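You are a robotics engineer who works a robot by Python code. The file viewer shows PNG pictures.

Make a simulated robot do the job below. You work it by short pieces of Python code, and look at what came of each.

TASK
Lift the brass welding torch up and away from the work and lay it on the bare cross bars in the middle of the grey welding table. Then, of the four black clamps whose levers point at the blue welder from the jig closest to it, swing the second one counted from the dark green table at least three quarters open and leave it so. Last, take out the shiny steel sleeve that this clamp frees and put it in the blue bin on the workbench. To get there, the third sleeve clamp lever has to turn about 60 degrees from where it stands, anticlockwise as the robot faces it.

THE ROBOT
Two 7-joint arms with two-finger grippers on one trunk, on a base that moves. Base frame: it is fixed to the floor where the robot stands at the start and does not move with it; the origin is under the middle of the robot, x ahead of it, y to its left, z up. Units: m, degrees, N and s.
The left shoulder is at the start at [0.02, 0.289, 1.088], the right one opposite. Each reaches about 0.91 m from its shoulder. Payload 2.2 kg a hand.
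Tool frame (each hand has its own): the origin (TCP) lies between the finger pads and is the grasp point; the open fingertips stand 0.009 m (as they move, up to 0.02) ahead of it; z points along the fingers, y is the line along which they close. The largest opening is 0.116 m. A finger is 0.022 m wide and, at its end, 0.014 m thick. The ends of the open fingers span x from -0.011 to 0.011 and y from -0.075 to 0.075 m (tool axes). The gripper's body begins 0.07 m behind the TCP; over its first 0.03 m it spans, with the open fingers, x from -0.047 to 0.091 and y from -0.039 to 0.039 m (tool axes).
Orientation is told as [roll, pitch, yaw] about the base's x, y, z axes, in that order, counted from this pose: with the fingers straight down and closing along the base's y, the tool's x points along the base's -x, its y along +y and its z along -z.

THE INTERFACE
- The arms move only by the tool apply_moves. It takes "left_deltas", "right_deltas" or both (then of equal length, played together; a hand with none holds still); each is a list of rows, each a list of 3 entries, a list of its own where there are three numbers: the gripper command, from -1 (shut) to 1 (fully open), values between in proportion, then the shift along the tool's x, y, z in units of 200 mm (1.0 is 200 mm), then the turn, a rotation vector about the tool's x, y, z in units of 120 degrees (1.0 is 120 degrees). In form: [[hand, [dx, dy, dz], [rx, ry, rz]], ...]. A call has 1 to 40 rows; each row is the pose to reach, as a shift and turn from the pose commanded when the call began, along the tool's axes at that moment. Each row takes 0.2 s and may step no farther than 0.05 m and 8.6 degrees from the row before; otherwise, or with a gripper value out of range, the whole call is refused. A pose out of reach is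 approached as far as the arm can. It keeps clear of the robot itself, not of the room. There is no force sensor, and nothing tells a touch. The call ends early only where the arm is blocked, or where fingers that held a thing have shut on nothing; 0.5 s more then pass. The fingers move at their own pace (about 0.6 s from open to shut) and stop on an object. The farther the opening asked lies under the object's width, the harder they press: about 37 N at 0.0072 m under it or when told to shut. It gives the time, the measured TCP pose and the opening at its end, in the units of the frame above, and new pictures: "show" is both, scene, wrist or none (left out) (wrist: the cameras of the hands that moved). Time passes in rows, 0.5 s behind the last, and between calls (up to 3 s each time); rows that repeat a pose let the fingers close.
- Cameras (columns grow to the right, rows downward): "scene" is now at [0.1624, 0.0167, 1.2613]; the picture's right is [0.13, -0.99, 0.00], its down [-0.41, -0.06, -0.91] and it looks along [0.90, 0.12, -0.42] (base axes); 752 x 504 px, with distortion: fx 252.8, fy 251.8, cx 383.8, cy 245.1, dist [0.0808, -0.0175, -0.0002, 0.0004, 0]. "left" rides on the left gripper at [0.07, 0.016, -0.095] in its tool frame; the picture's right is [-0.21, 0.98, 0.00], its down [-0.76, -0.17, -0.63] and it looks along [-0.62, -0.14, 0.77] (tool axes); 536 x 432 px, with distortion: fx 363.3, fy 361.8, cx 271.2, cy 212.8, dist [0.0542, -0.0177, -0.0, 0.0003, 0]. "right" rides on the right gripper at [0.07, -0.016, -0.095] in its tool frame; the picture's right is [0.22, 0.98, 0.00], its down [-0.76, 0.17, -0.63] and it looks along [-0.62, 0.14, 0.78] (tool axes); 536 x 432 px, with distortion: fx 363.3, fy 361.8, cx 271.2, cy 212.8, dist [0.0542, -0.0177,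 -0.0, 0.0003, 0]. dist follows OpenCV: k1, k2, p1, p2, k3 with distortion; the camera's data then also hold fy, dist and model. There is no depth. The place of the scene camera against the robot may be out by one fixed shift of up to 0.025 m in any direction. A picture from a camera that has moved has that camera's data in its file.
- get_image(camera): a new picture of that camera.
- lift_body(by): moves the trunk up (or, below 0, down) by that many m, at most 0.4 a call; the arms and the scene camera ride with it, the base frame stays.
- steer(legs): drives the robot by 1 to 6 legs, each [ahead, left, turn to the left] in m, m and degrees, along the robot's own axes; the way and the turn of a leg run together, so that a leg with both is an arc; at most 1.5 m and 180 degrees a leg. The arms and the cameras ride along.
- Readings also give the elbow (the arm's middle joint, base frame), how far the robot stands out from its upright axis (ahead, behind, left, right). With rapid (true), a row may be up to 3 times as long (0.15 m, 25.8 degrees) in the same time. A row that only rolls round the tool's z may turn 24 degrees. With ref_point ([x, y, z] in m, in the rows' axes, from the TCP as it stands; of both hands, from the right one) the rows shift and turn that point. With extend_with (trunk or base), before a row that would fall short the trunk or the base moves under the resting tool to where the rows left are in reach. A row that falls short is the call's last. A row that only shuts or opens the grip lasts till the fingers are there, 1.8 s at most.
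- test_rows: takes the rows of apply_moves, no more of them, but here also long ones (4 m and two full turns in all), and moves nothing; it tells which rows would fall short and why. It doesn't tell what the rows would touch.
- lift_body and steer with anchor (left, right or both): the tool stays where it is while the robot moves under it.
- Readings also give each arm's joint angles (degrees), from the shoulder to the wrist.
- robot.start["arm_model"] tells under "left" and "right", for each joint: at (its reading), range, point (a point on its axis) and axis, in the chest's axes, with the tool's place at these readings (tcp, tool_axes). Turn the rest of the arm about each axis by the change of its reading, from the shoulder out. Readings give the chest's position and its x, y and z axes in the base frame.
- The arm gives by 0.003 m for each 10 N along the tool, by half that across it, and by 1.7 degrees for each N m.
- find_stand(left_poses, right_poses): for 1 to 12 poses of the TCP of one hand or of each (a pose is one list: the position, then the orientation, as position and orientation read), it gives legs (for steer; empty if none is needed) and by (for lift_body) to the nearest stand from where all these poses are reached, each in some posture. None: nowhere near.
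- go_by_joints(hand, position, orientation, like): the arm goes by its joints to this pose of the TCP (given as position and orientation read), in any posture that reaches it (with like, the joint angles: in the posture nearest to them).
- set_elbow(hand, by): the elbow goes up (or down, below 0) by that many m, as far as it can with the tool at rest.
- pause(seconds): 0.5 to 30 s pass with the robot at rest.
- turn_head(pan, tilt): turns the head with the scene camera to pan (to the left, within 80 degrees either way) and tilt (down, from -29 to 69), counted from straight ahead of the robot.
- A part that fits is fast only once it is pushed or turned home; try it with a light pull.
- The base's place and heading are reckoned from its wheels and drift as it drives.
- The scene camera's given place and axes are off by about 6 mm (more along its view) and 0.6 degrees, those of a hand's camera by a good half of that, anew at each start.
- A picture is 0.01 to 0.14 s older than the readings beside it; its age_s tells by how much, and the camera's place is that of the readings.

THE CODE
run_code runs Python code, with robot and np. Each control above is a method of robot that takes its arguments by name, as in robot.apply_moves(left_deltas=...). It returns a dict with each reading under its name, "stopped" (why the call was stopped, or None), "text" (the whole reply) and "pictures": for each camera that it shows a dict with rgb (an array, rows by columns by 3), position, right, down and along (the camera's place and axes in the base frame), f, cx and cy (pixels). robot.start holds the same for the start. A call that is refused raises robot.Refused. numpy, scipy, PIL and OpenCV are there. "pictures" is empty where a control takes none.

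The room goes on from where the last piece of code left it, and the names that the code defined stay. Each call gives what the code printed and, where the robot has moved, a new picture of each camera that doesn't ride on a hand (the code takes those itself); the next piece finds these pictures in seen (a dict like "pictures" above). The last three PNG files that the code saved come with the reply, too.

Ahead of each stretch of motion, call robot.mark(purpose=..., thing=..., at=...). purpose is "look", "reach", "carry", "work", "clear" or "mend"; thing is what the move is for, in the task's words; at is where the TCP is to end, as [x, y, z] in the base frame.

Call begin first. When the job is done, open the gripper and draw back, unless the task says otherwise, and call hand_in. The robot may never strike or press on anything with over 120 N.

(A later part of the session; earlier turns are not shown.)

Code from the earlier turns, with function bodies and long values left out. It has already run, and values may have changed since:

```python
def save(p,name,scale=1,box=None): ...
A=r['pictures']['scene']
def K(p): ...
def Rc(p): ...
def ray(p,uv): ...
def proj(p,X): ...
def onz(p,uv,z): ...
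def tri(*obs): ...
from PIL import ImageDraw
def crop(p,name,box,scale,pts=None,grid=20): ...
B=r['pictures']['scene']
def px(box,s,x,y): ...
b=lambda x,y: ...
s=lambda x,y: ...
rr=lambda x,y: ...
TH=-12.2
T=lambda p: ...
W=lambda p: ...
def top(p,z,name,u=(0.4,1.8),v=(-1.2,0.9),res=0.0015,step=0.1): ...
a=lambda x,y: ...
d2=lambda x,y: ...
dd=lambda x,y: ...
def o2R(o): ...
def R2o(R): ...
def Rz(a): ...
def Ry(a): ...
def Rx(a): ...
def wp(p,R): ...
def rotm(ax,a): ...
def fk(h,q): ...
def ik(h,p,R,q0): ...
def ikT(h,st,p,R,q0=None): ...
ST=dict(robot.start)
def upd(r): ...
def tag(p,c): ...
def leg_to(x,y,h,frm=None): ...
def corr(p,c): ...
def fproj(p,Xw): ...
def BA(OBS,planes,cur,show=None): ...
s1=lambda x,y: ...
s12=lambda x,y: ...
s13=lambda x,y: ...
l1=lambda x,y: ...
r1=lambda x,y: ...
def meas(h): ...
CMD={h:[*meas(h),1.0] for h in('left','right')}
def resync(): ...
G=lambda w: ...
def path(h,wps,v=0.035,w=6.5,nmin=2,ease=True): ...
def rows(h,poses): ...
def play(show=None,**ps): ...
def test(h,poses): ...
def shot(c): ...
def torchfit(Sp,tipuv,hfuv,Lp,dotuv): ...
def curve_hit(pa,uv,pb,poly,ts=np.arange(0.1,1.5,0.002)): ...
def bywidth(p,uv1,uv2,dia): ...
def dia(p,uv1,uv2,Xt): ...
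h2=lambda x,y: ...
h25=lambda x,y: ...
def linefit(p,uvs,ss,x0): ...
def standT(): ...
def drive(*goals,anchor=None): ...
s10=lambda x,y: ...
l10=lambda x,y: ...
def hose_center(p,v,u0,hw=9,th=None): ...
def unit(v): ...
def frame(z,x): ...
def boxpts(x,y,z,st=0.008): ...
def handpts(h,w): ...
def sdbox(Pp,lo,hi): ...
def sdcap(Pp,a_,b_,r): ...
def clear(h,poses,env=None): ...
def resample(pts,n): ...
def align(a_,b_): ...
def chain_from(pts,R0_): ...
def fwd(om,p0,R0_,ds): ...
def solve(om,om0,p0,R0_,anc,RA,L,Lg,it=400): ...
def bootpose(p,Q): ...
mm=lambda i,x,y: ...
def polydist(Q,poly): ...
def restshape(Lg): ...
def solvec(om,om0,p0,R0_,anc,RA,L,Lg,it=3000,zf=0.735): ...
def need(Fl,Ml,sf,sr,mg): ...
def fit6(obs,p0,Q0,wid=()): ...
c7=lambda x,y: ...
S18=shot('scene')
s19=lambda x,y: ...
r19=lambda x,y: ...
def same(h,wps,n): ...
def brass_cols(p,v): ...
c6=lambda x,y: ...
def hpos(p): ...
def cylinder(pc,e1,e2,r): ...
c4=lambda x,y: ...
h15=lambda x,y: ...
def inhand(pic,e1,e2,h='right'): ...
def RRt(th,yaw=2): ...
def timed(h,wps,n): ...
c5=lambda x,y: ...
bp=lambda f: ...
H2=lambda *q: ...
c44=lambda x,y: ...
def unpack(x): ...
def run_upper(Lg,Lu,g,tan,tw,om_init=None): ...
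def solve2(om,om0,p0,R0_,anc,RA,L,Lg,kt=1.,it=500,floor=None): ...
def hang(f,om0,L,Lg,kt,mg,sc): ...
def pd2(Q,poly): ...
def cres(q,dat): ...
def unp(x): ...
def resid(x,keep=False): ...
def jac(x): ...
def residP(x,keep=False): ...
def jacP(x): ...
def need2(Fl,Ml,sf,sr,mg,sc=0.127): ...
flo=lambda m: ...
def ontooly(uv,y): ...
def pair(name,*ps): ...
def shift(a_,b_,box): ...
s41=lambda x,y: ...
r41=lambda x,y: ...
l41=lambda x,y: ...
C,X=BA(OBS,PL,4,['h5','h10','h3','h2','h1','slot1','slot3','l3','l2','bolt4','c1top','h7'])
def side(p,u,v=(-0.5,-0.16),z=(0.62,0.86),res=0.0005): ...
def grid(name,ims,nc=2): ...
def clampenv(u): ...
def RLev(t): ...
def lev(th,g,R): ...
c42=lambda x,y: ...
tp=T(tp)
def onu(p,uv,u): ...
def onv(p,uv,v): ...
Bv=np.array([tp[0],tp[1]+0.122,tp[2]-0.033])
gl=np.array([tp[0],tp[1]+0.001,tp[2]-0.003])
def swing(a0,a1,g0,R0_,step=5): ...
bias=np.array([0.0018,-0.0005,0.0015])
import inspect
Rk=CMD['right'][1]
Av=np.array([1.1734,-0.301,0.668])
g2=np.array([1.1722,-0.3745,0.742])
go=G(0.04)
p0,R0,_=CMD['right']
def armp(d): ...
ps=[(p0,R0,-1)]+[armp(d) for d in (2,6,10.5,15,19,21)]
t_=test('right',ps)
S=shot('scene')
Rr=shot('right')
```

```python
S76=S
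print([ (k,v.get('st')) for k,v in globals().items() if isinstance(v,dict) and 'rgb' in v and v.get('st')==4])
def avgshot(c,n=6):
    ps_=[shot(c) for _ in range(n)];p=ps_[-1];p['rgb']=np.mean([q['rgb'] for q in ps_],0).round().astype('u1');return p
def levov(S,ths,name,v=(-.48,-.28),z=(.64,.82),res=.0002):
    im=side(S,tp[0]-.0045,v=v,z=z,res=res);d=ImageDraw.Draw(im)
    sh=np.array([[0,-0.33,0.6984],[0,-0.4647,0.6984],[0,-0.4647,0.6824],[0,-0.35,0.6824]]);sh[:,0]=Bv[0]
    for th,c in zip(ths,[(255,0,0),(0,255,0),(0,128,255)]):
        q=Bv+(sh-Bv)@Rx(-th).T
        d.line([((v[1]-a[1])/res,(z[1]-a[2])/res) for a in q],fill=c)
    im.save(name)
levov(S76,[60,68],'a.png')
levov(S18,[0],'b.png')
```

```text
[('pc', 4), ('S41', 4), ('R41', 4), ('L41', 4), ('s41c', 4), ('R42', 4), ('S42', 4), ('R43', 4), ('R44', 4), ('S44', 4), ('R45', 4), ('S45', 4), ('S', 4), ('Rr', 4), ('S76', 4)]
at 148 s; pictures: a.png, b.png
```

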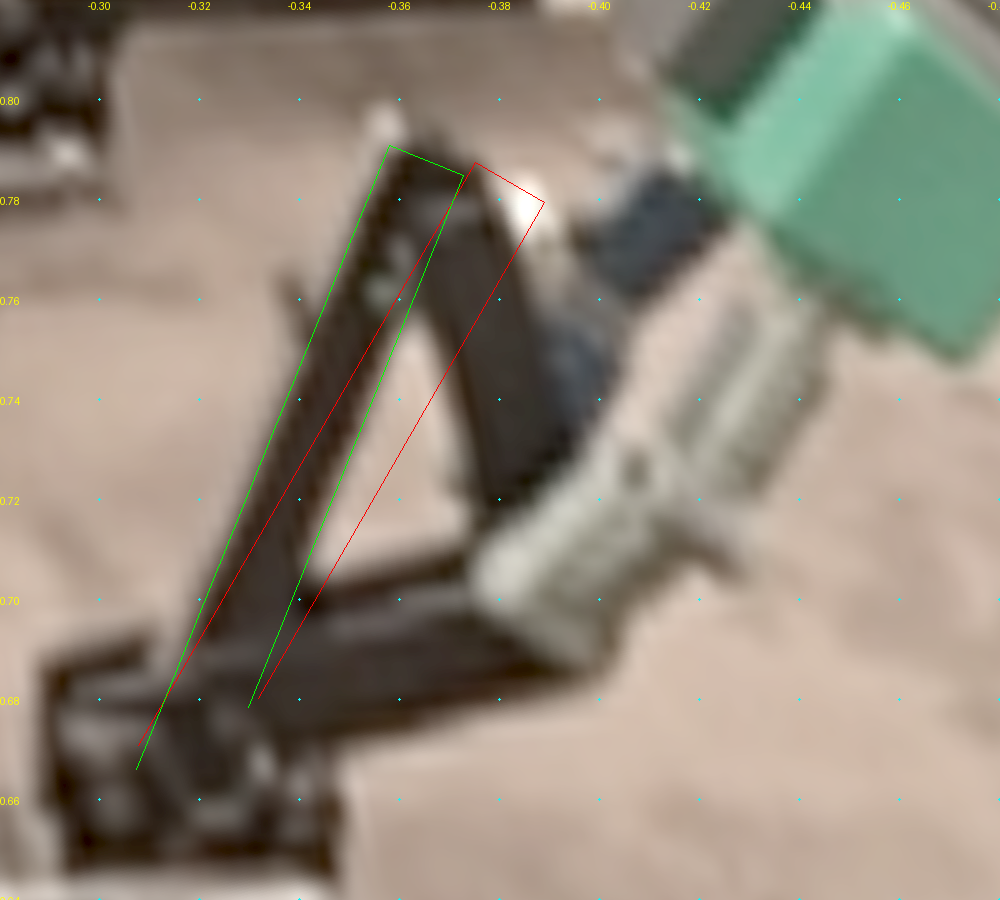

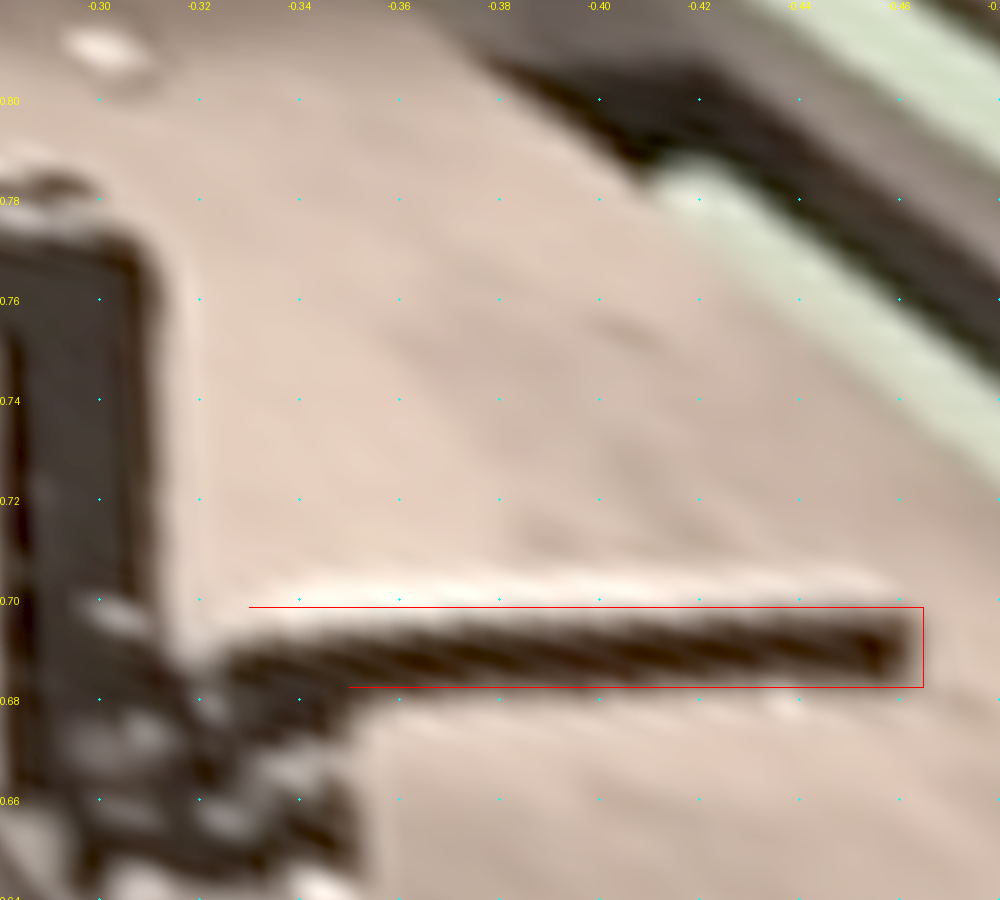

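```python
pm,Rm=meas('right')
sl=np.array([1.172,-0.232,0.704])
keep=list(CMD['right'])
p1=pm+np.array([0,-0.001,-0.002])
ps=[(p1,RLev(36),G(0.06)),(p1,RLev(36),G(0.06))]
CMD['right']=list(ps[-1])
ps+=path('right',[((1.1705,-0.405,0.765),RLev(28),G(0.076)),((1.1705,-0.355,0.815),RLev(12),None),((1.1705,-0.275,0.815),RLev(2),None),((1.1705,-0.234,0.785),RLev(0),None)])
CMD['right']=keep
print(len(ps))
t_=test('right',ps+[(np.array([1.1705,-0.232,0.725]),RLev(0),G(0.076))])
print(ikT('right',(0.316,-0.193,49.8,1.087),np.array([1.1705,-0.232,0.725]),RLev(0)))
```

```text
12
every row is in reach
(array([104.,  50.,  18.,  55., -37., -52., -61.]), np.float64(0.0), np.float64(0.0), np.float64(0.65))
at 148 s; pictures: scene
```

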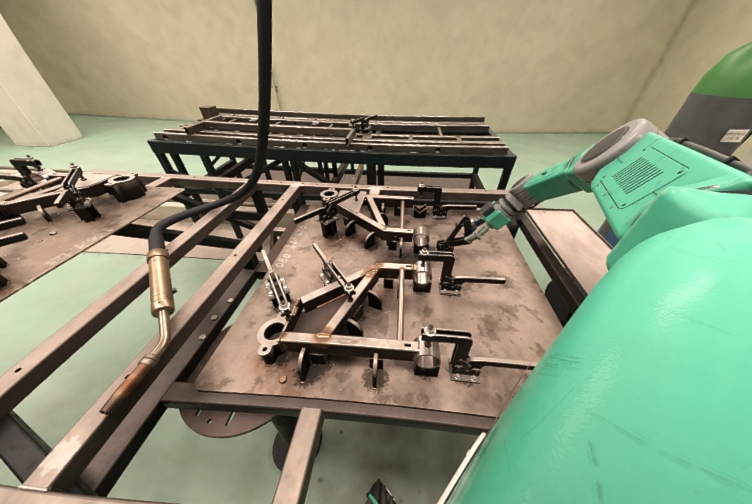

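```python
def seg(a,b,r):
    a=np.array(a,float);b=np.array(b,float)
    def f(Q):
        t=np.clip((Q-a)@(b-a)/((b-a)@(b-a)),0,1);return np.linalg.norm(Q-a-t[:,None]*(b-a),axis=1)-r
    return f
U=1.1715
ENV3={'lever':seg((U,-0.325,0.69),(U,-0.365,0.788),0.009),'bar':seg((U,-0.395,0.69),(U,-0.372,0.782),0.011),'spindle':seg((U,-0.34,0.757),(U,-0.397,0.772),0.009)}
ps=ps[:1]+ps[2:]
d=clear('right',ps[1:]+[(np.array([1.1705,-0.232,0.725]),RLev(0),G(0.076))],ENV3)
print([np.round(q[0],3) for q in ps])
if d>0.012:
    ps=ps[:1]+ps   # one row to ease off, one for the fingers to open
    robot.mark(purpose='reach',thing='shiny steel sleeve',at=W([1.1705,-0.232,0.726]).tolist())
    play(right=ps)
    S=shot('scene'); Rr=shot('right')
    save(Rr,'r.png',2)
    side(S,tp[0]-.008,v=(-.52,-.12),z=(.62,.9),res=.0004).save('sd.png')
    levov(S,[60,68],'a.png')
```

```text
{'lever': (0.0273, 10), 'bar': (0.0202, 0), 'spindle': (0.0236, 0)}
[array([ 1.17 , -0.392,  0.717]), array([ 1.17 , -0.399,  0.732]), array([ 1.17 , -0.405,  0.758]), array([ 1.17 , -0.4  ,  0.782]), array([ 1.17 , -0.381,  0.804]), array([ 1.17 , -0.357,  0.815]), array([ 1.17 , -0.329,  0.815]), array([ 1.17 , -0.295,  0.815]), array([ 1.17 , -0.266,  0.813]), array([ 1.17 , -0.244,  0.797]), array([ 1.17 , -0.234,  0.785])]
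right at [ 1.1711 -0.2357  0.7844] err mm [ 0.6 -1.7 -0.6] rot err [-0.   0.2  0.2] open 0.0746 [115.0, 53.3, 17.5, 60.0, -44.6, -57.6, -57.1]
stopped: None t 150.7 chest [0.2718, -0.2535, 1.0868]
at 151 s; pictures: scene, r.png, sd.png, a.png
```

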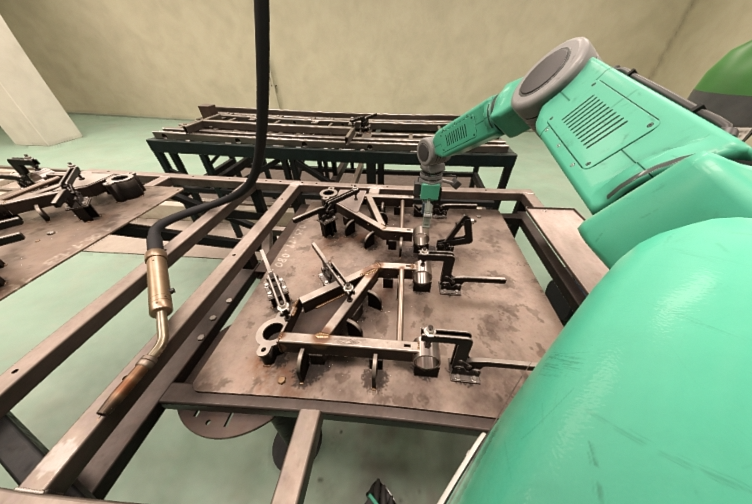

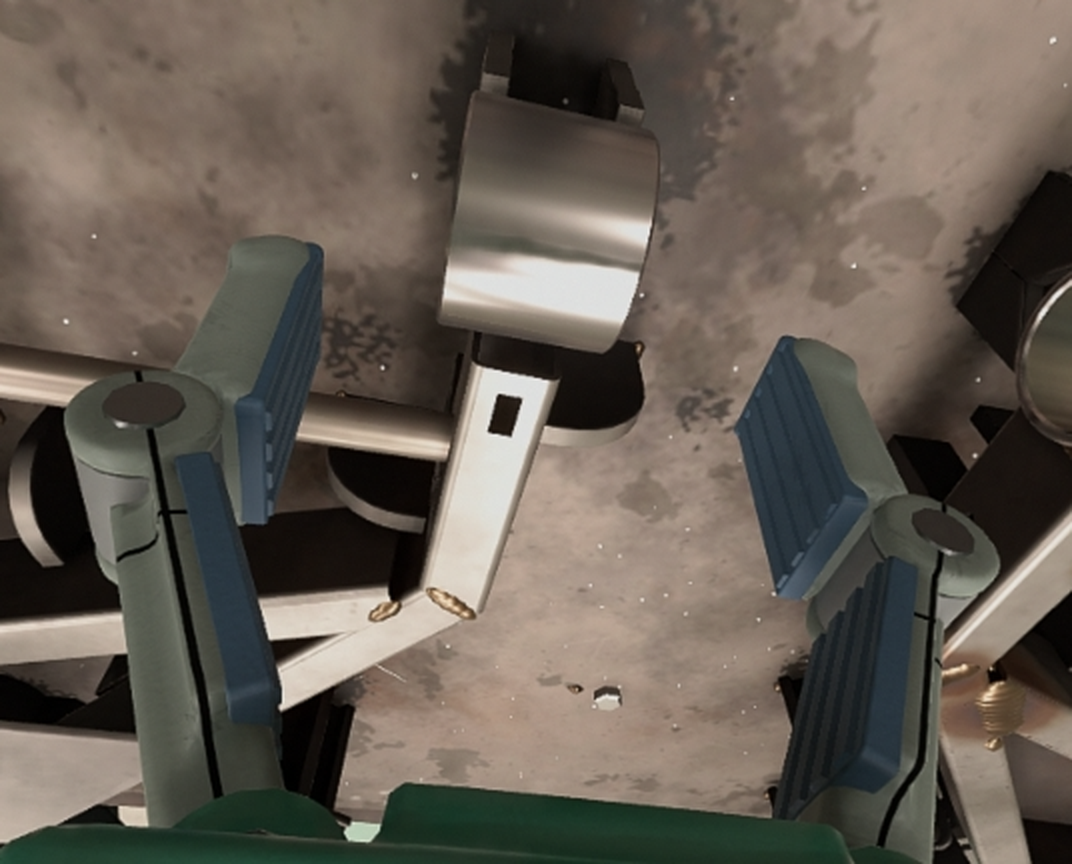

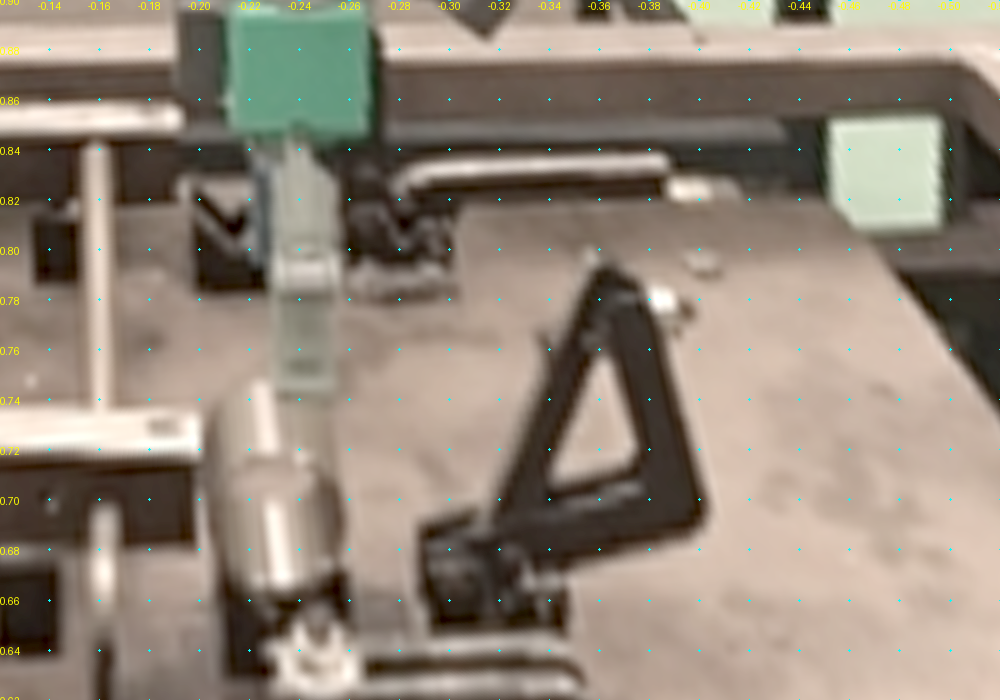

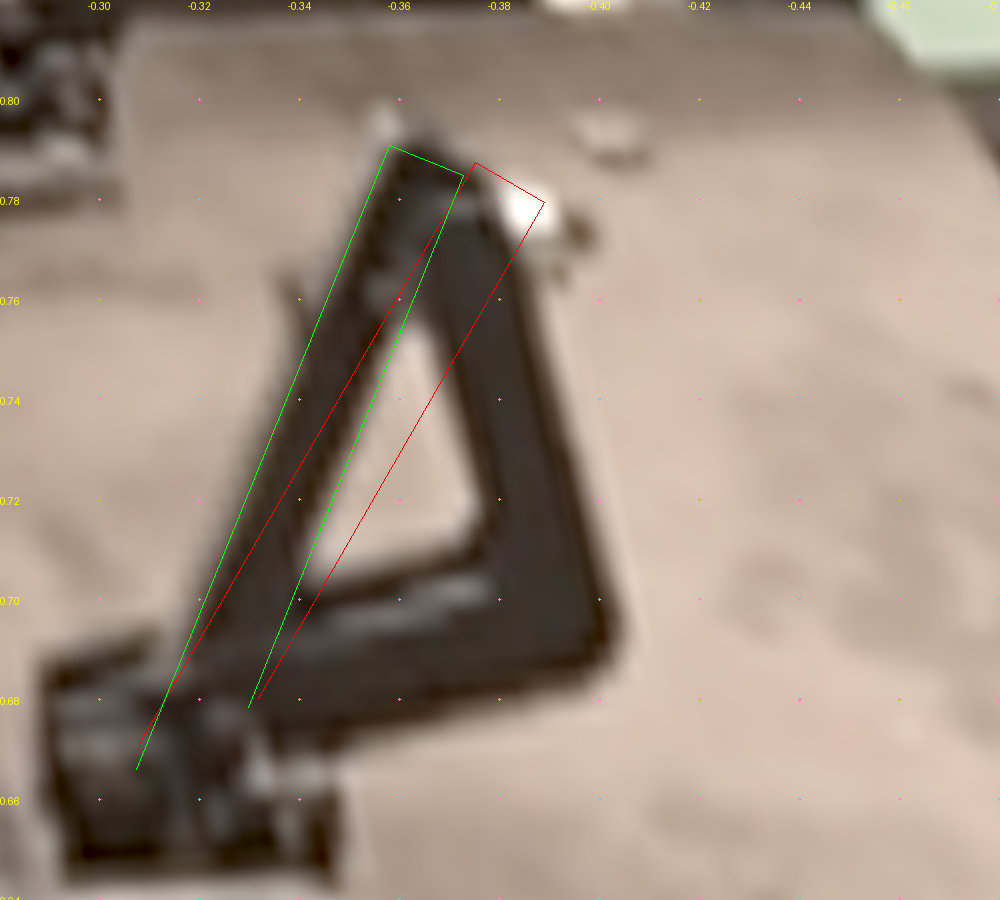

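```python
R80=Rr;S80=S
pc=corr(R80,C)
def rayT(pc,uv):
    o=T(np.array(pc['position']));q=T(onz(pc,uv,0.0));return o,unit(q-o)
o,a1=rayT(pc,h2(480,91));_,a2=rayT(pc,h2(645,128));_,b1=rayT(pc,h2(443,323));_,b2=rayT(pc,h2(600,353))
n1=unit(np.cross(a1,a2));n2=unit(np.cross(b1,b2));ax=unit(np.cross(n1,n2));print('axis',ax,'o',o)
an=[np.degrees(np.arctan2(d[1],-d[2])) for d in (a1,a2,b1,b2)];print(an)
mid=np.radians(np.mean(an));half=np.radians((an[2]+an[3]-an[0]-an[1])/4)
for r_ in (0.025,0.026,0.027,0.028):
    D=r_/np.sin(half);print(r_,o[1]+D*np.sin(mid),o[2]-D*np.cos(mid),[ (o+d*D*np.cos(half)/np.hypot(d[1],d[2]))[0].round(4) for d in (rayT(pc,h2(473,92))[1],rayT(pc,h2(652,131))[1],rayT(pc,h2(439,321))[1],rayT(pc,h2(606,352))[1])])
```

```text
axis [ 0.9987  0.0222 -0.0467] o [ 1.1914 -0.3054  0.8771]
[np.float64(15.524781270100751), np.float64(15.416280648062738), np.float64(32.267603362919296), np.float64(32.345493750743366)]
0.025 -0.23628725217121532 0.7209223030973352 [np.float64(1.195), np.float64(1.156), np.float64(1.1945), np.float64(1.1551)]
0.026 -0.2335210266787024 0.7146765880529851 [np.float64(1.1951), np.float64(1.1546), np.float64(1.1946), np.float64(1.1536)]
0.027 -0.23075480118618943 0.7084308730086349 [np.float64(1.1953), np.float64(1.1532), np.float64(1.1948), np.float64(1.1522)]
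0.028 -0.22798857569367648 0.7021851579642848 [np.float64(1.1954), np.float64(1.1518), np.float64(1.1949), np.float64(1.1507)]
at 151 s; pictures: none, as the robot has not moved
```

```python
gs=np.array([1.172,-0.229,0.7265])
ps=path('right',[(gs,RLev(0),None)],nmin=5)
ps+=[(gs,RLev(0),-1)]
t_=test('right',ps)
if 'every row' in t_['text']:
    robot.mark(purpose='reach',thing='shiny steel sleeve',at=W(gs).tolist())
    play(right=ps)
    S=shot('scene'); Rr=shot('right')
    save(Rr,'r.png',2)
    side(S,1.151,v=(-.42,-.12),z=(.62,.9),res=.0004).save('sd.png')
```

```text
every row is in reach
right at [ 1.1728 -0.2306  0.7266] err mm [ 0.8 -1.6  0.1] rot err [ 0.1  0.2 -0.1] open 0.0385 [104.4, 51.1, 20.8, 54.8, -40.6, -53.4, -59.5]
stopped: None t 153.5 chest [0.2721, -0.2535, 1.0867]
at 154 s; pictures: scene, r.png, sd.png
```

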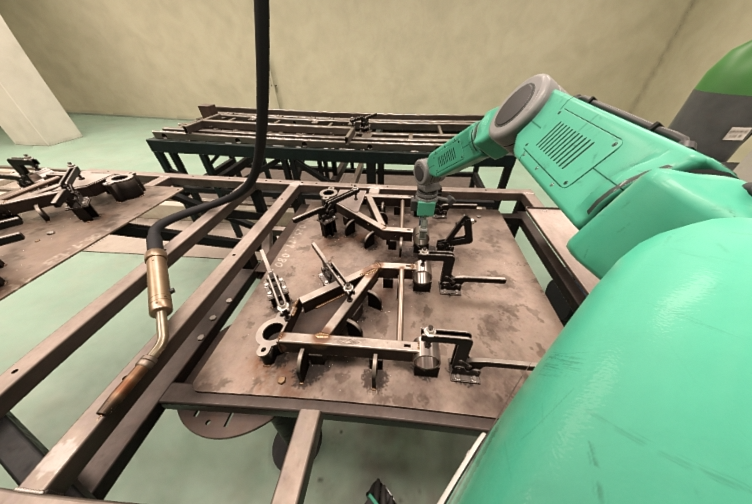

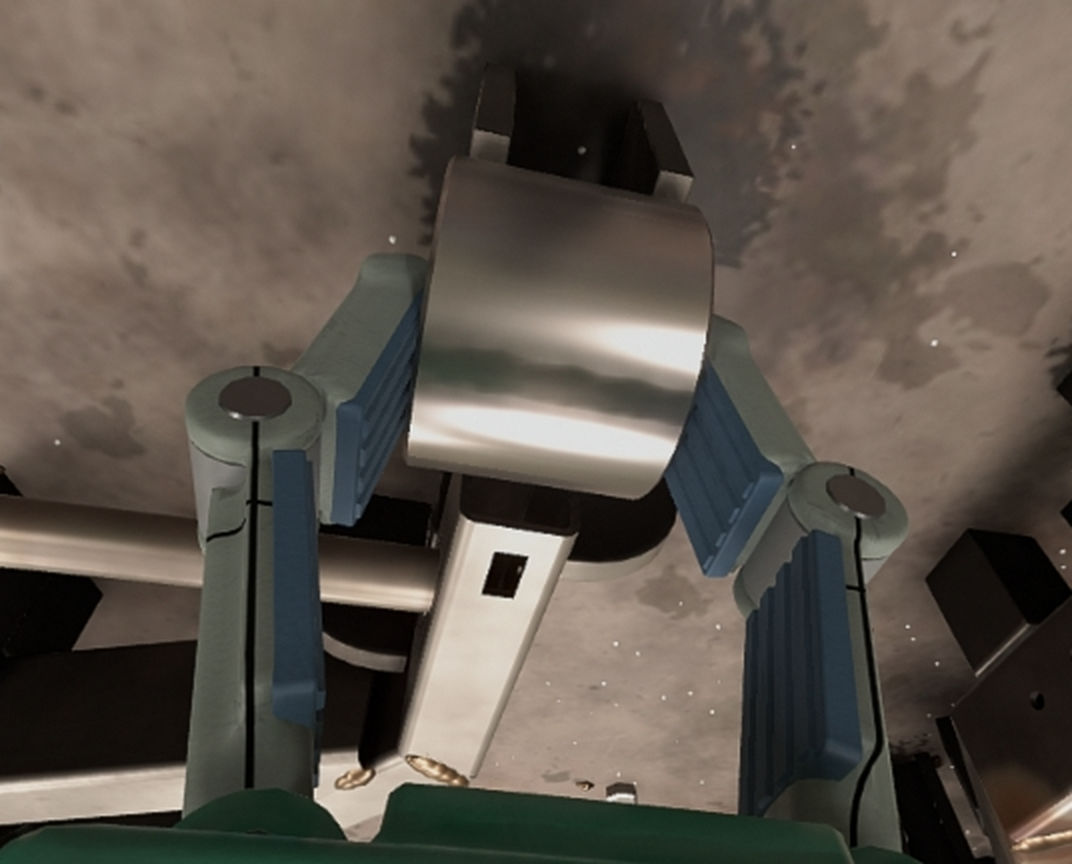

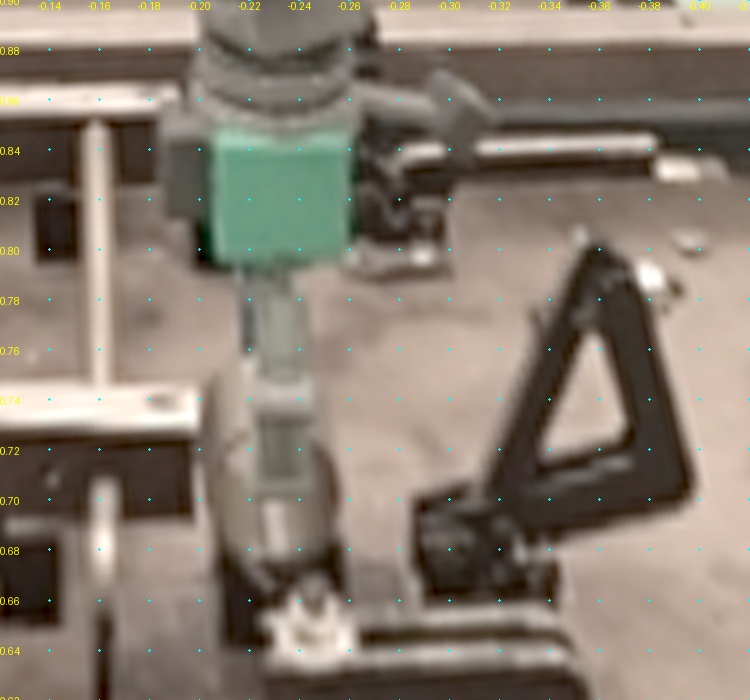

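```python
R81=Rr
for k,v in list(globals().items()):
    if isinstance(v,dict) and 'rgb' in v and v['rgb'].shape[1]==752:
        al=Rz(-TH)@np.array(v['along']);print(k,v.get('st'),T(np.array(v['position'])).round(3),round(np.degrees(np.arctan2(al[1],al[0])),1),round(np.degrees(np.arcsin(al[2])),1))
save(A,'a.png',2);save(B,'b.png',2);save(S18,'c.png',2)
```

```text
A 0 [ 0.115 -0.087  1.266] -52.9 -22.1
S0 0 [0.155 0.051 1.261] 19.8 -24.6
B 0 [0.165 0.004 1.288] -3.0 -12.2
Ac None [ 0.104 -0.083  1.251] -53.2 -22.1
Sc 0 [0.15  0.047 1.248] 19.4 -24.7
Bc 0 [0.157 0.002 1.273] -3.3 -12.4
Dc None [0.121 0.015 1.189] 6.6 -57.5
S1 1 [0.467 0.083 1.23 ] 6.0 -40.2
S1c 1 [0.462 0.08  1.218] 5.6 -40.4
S2 1 [0.468 0.082 1.23 ] 6.1 -40.3
S4 1 [0.47  0.083 1.229] 6.1 -40.4
S5 1 [0.47  0.085 1.229] 6.0 -40.4
S5c 1 [0.465 0.082 1.218] 5.5 -40.6
S6 1 [0.469 0.085 1.229] 6.0 -40.4
S7 1 [0.468 0.084 1.23 ] 6.0 -40.3
S8 1 [0.468 0.084 1.23 ] 6.0 -40.3
S8c 1 [0.463 0.081 1.218] 5.6 -40.5
S2c 1 [0.463 0.079 1.218] 5.6 -40.5
S9 1 [0.468 0.084 1.23 ] 6.0 -40.3
S9c 1 [0.462 0.079 1.219] 5.3 -40.5
S10 2 [0.489 0.26  1.26 ] 3.3 -25.2
S10c 2 [0.483 0.257 1.248] 2.9 -25.4
S11 2 [0.489 0.258 1.26 ] 3.3 -25.2
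S13 2 [0.497 0.261 1.259] 3.2 -25.6
S14 2 [0.492 0.261 1.259] 3.2 -25.3
S15 2 [0.491 0.26  1.259] 3.3 -25.3
S16 2 [0.491 0.26  1.259] 3.3 -25.3
S17 2 [0.481 0.244 1.343] -4.7 14.7
S17c 2 [0.475 0.242 1.327] -5.0 14.5
S18 2 [0.483 0.202 1.28 ] -24.8 -15.3
S19 3 [0.497 0.362 1.279] 8.1 -15.3
S20 3 [0.496 0.364 1.279] 8.1 -15.3
S21 3 [0.496 0.364 1.279] 8.1 -15.3
S22 3 [0.496 0.365 1.279] 8.1 -15.3
sc 3 [0.489 0.359 1.265] 7.7 -15.5
S25 3 [0.497 0.363 1.278] 8.1 -15.4
S26 3 [0.479 0.359 1.224] 6.1 -42.4
S27 3 [0.479 0.359 1.224] 6.1 -42.4
S28 3 [0.479 0.358 1.224] 6.1 -42.4
S29 3 [0.479 0.358 1.224] 6.1 -42.4
s28 3 [0.472 0.353 1.213] 5.6 -42.6
S30 3 [0.477 0.358 1.222] 6.1 -42.3
S31 3 [0.477 0.358 1.222] 6.1 -42.3
S32 3 [0.477 0.358 1.222] 6.1 -42.3
S33 3 [0.477 0.358 1.222] 6.1 -42.3
s17 2 [0.476 0.239 1.327] -4.8 14.5
S36 3 [0.479 0.356 1.224] 6.2 -42.4
Sb 3 [0.479 0.356 1.224] 6.2 -42.3
Sd 3 [0.479 0.356 1.224] 6.2 -42.3
S40 3 [0.476 0.353 1.225] 6.3 -42.2
S41 4 [ 0.455 -0.151  1.233] 4.9 -38.2
s41c 4 [ 0.449 -0.158  1.222] 4.5 -38.3
S42 4 [ 0.456 -0.153  1.233] 5.0 -38.2
S44 4 [ 0.455 -0.153  1.235] 5.0 -38.2
S45 4 [ 0.455 -0.152  1.235] 4.9 -38.1
S 4 [ 0.456 -0.151  1.234] 4.9 -38.2
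S76 4 [ 0.451 -0.15   1.235] 4.9 -38.0
S80 4 [ 0.456 -0.151  1.234] 4.9 -38.2
at 154 s; pictures: a.png, b.png, c.png
```

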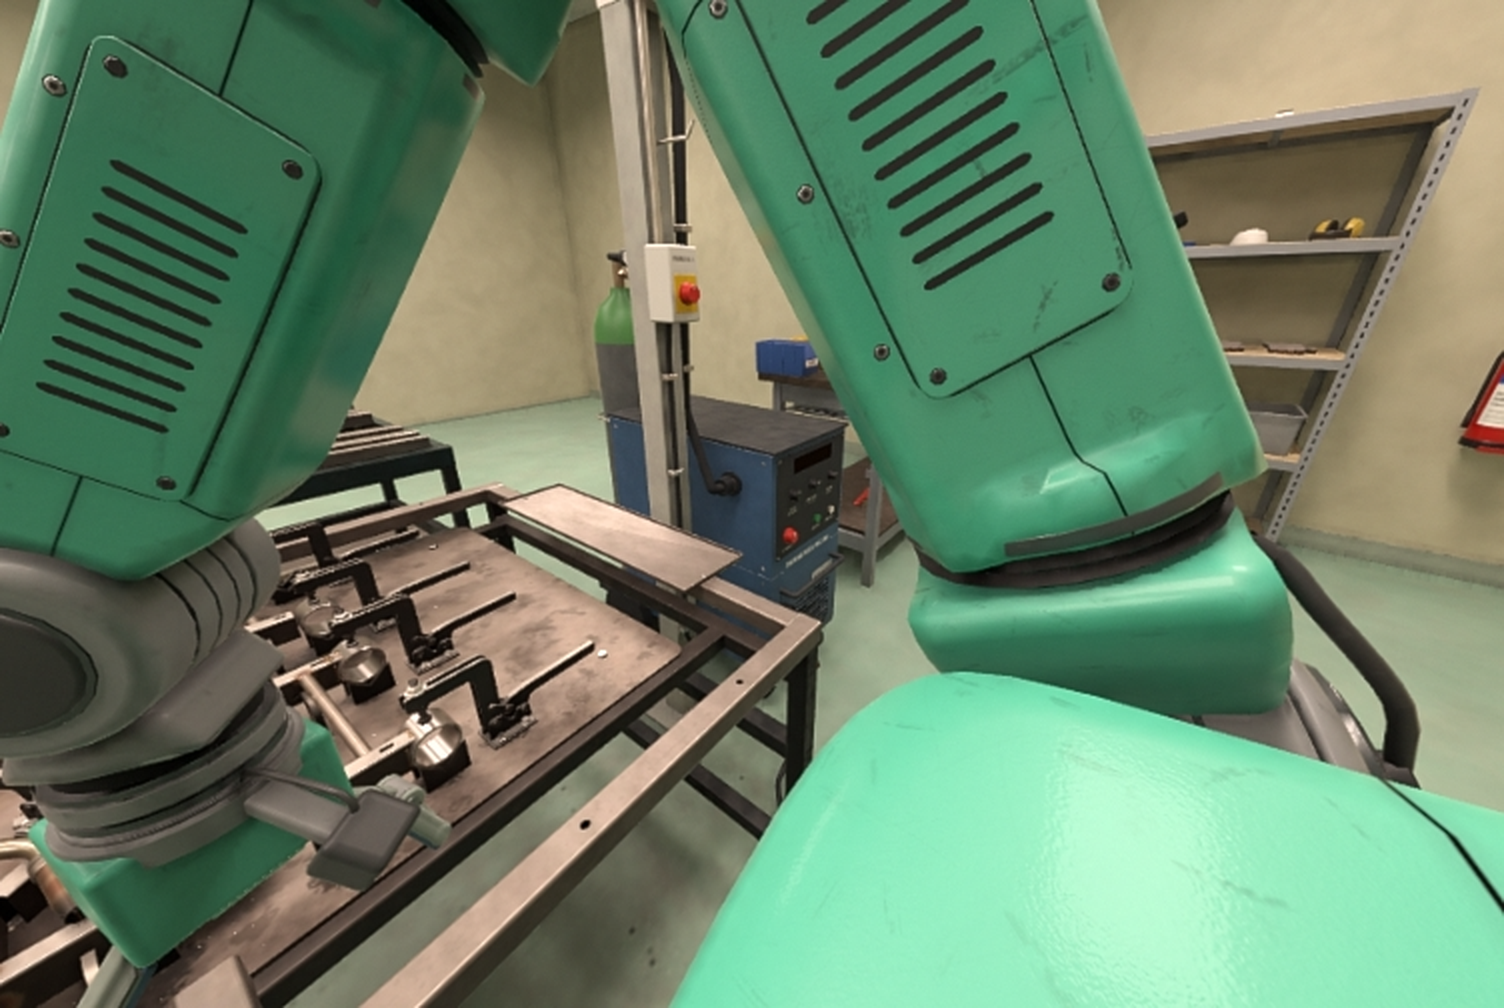

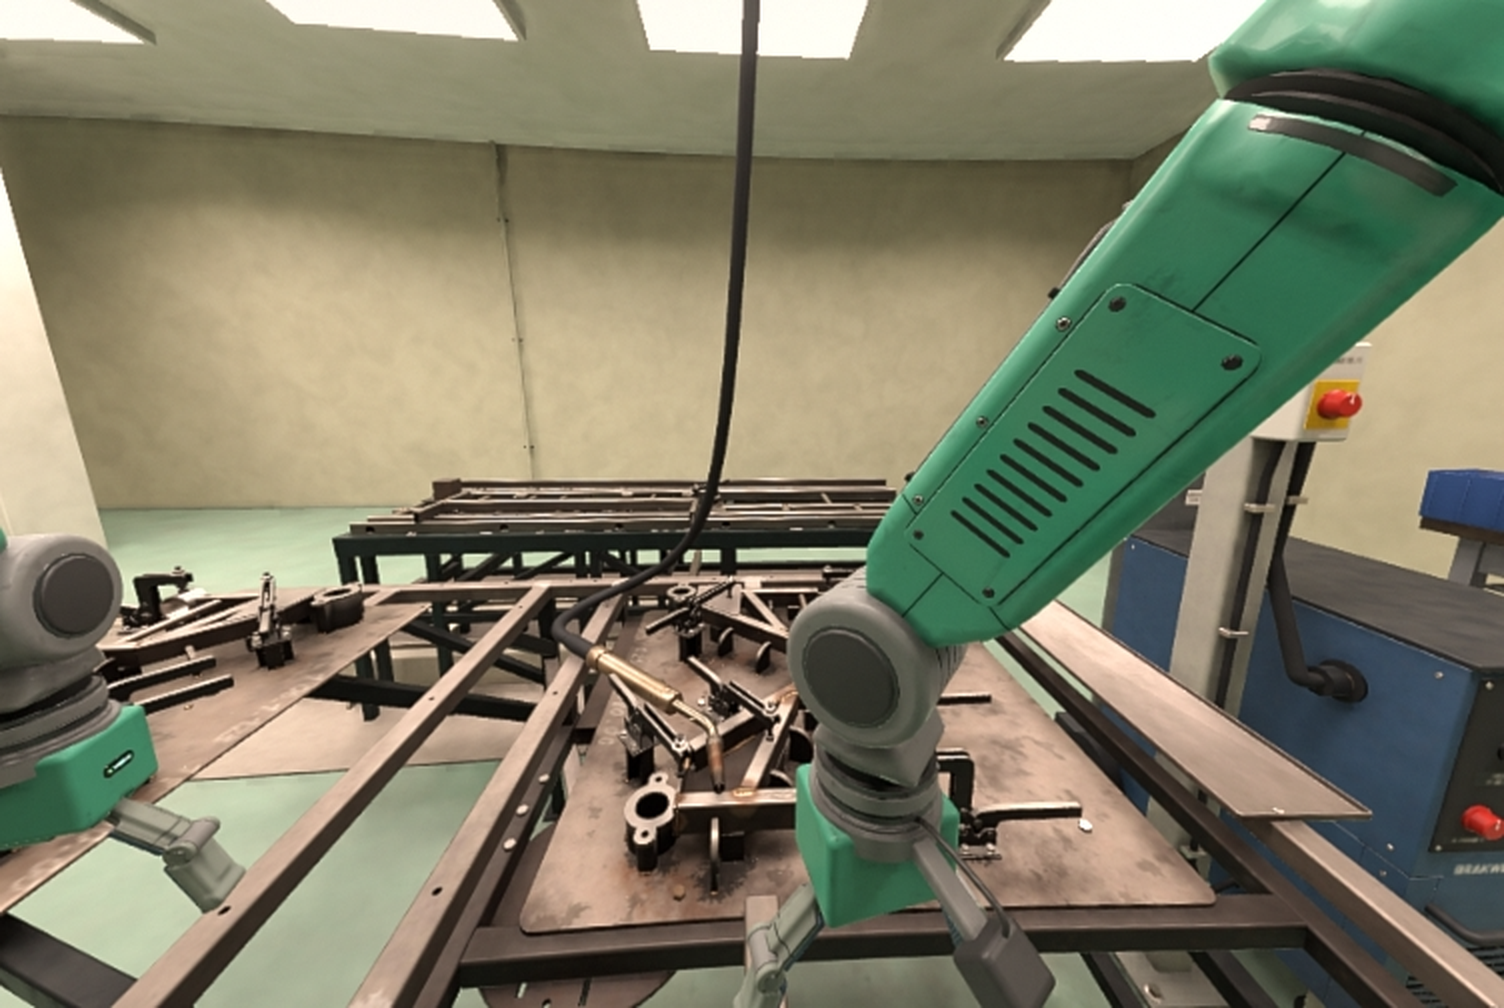

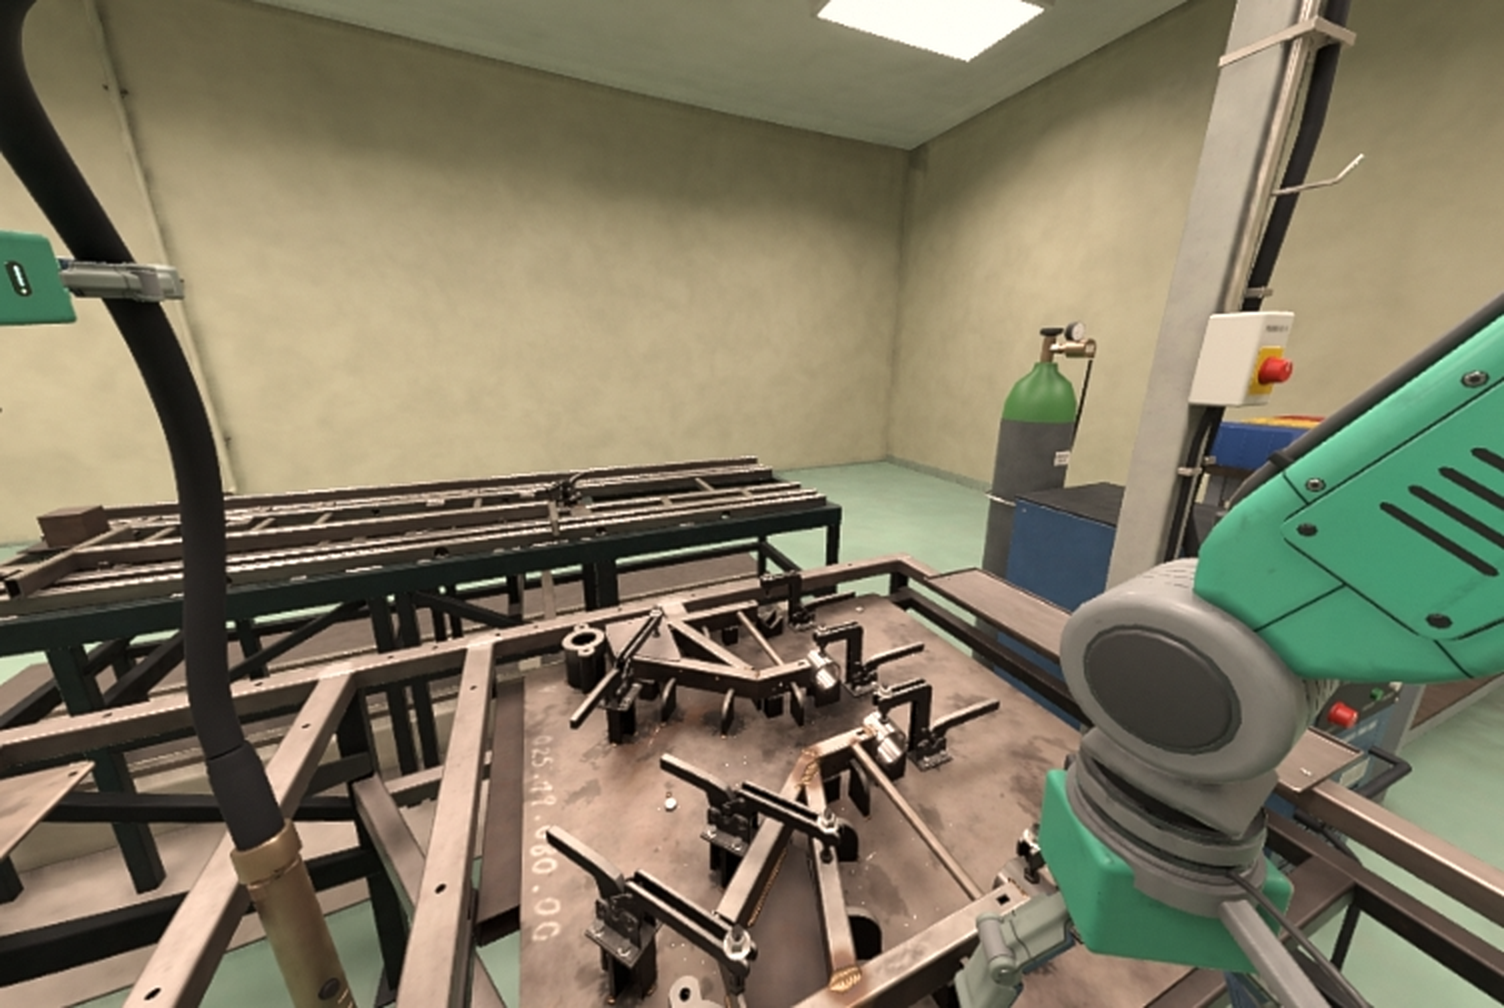

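```python
Ac=corr(A,C);Bc=corr(B,C);c18=corr(S18,C)
print('bench leg foot',T(onz(Ac,h2(866,587),0)))
print('shelf foot',T(onz(Ac,h2(1275,545),0)))
print('wall base',T(onz(Ac,h2(1400,560),0)),T(onz(Ac,h2(500,412),0)))
print('cable',T(onz(Ac,h2(780,790),0.01)))
lg=T(onz(Ac,h2(866,587),0))
for n,uv in {'bench back corner':(758,374),'bin back top':(756,342),'bin front top':(804,345),'bin front bot':(803,376),'bench edge':(830,381),'back leg':(778,400)}.items(): print(n,onv(A,h2(*uv),lg[1]+0.03))
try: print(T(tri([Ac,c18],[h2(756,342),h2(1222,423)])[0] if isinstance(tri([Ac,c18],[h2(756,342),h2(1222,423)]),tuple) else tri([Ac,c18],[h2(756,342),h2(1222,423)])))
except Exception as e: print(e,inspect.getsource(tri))
print(ST['text'])
```

```text
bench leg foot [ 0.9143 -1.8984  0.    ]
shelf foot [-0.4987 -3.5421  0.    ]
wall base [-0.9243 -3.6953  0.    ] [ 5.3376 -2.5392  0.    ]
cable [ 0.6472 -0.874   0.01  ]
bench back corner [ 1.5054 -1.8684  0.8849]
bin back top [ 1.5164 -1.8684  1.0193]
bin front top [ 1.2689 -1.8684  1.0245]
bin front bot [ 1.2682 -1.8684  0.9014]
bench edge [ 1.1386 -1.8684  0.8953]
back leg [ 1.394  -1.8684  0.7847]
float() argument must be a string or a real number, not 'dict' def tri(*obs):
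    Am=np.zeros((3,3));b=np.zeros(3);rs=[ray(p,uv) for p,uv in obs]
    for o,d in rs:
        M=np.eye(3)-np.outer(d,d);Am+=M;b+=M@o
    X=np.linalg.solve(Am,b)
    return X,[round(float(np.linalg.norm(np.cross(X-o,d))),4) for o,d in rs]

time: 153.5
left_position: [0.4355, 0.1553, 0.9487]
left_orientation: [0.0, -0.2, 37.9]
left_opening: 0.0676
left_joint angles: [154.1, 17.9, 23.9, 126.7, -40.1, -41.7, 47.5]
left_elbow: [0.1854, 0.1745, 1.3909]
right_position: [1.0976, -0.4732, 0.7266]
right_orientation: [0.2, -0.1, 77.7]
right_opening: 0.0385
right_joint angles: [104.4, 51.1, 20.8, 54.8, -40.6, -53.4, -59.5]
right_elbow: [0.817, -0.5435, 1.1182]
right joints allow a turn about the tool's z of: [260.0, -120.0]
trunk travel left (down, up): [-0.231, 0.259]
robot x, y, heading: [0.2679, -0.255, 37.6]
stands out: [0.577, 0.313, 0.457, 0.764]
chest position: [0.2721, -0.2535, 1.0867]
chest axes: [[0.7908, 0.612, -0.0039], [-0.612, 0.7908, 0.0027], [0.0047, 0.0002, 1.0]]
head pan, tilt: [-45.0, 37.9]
at 154 s; pictures: none, as the robot has not moved
```

```python
X,e=tri((Ac,h2(756,342)),(c18,h2(1222,423)));print(T(X),e)
cp=np.array([0.316,-0.193,0])+Rz(49.8)@np.array([0.42,-0.28,0.97])
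ps=path('right',[(gs+[0,-0.003,0.05],None,None),(gs+[-0.01,-0.003,0.14],None,None),((1.06,-0.19,0.94),None,None),(cp,None,None)],v=0.04)
print(cp,len(ps),[np.round(q[0],3) for q in ps[:8]])
t_=test('right',ps);clear('right',ps,ENV3)
if 'every row' in t_['text']:
    robot.mark(purpose='carry',thing='shiny steel sleeve',at=W([1.39,-1.96,0.96]).tolist())
    r=play(right=ps);print(r['stands out'],r['right_elbow'])
    S=shot('scene'); Rr=shot('right');Ll=shot('left')
    save(Rr,'r.png',1);save(S,'s.png',2)
    levov(S,[60,68],'a.png')
```

```text
[ 1.3085 -1.6065  1.0581] [0.0044, 0.0044]
[ 0.801  -0.0529  0.97  ] 16 [array([ 1.172, -0.23 ,  0.744]), array([ 1.172, -0.232,  0.777]), array([ 1.17 , -0.232,  0.818]), array([ 1.164, -0.232,  0.857]), array([ 1.152, -0.229,  0.886]), array([ 1.122, -0.217,  0.912]), array([ 1.085, -0.201,  0.932]), array([ 1.051, -0.186,  0.942])]
every row is in reach
{'lever': (0.0395, 0), 'bar': (0.0467, 0), 'spindle': (0.0563, 0)}
right at [ 0.7992 -0.0529  0.9703] err mm [-1.7  0.   0.3] rot err [ 0.1  0.2 -0.1] open 0.0385 [153.8, 28.4, 22.3, 120.1, -45.1, -52.3, 1.6]
stopped: None t 157.8 chest [0.2721, -0.2521, 1.0854]
[0.476, 0.312, 0.459, 0.529] [0.6914, -0.4949, 1.3646]
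at 158 s; pictures: scene, r.png, s.png, a.png
```

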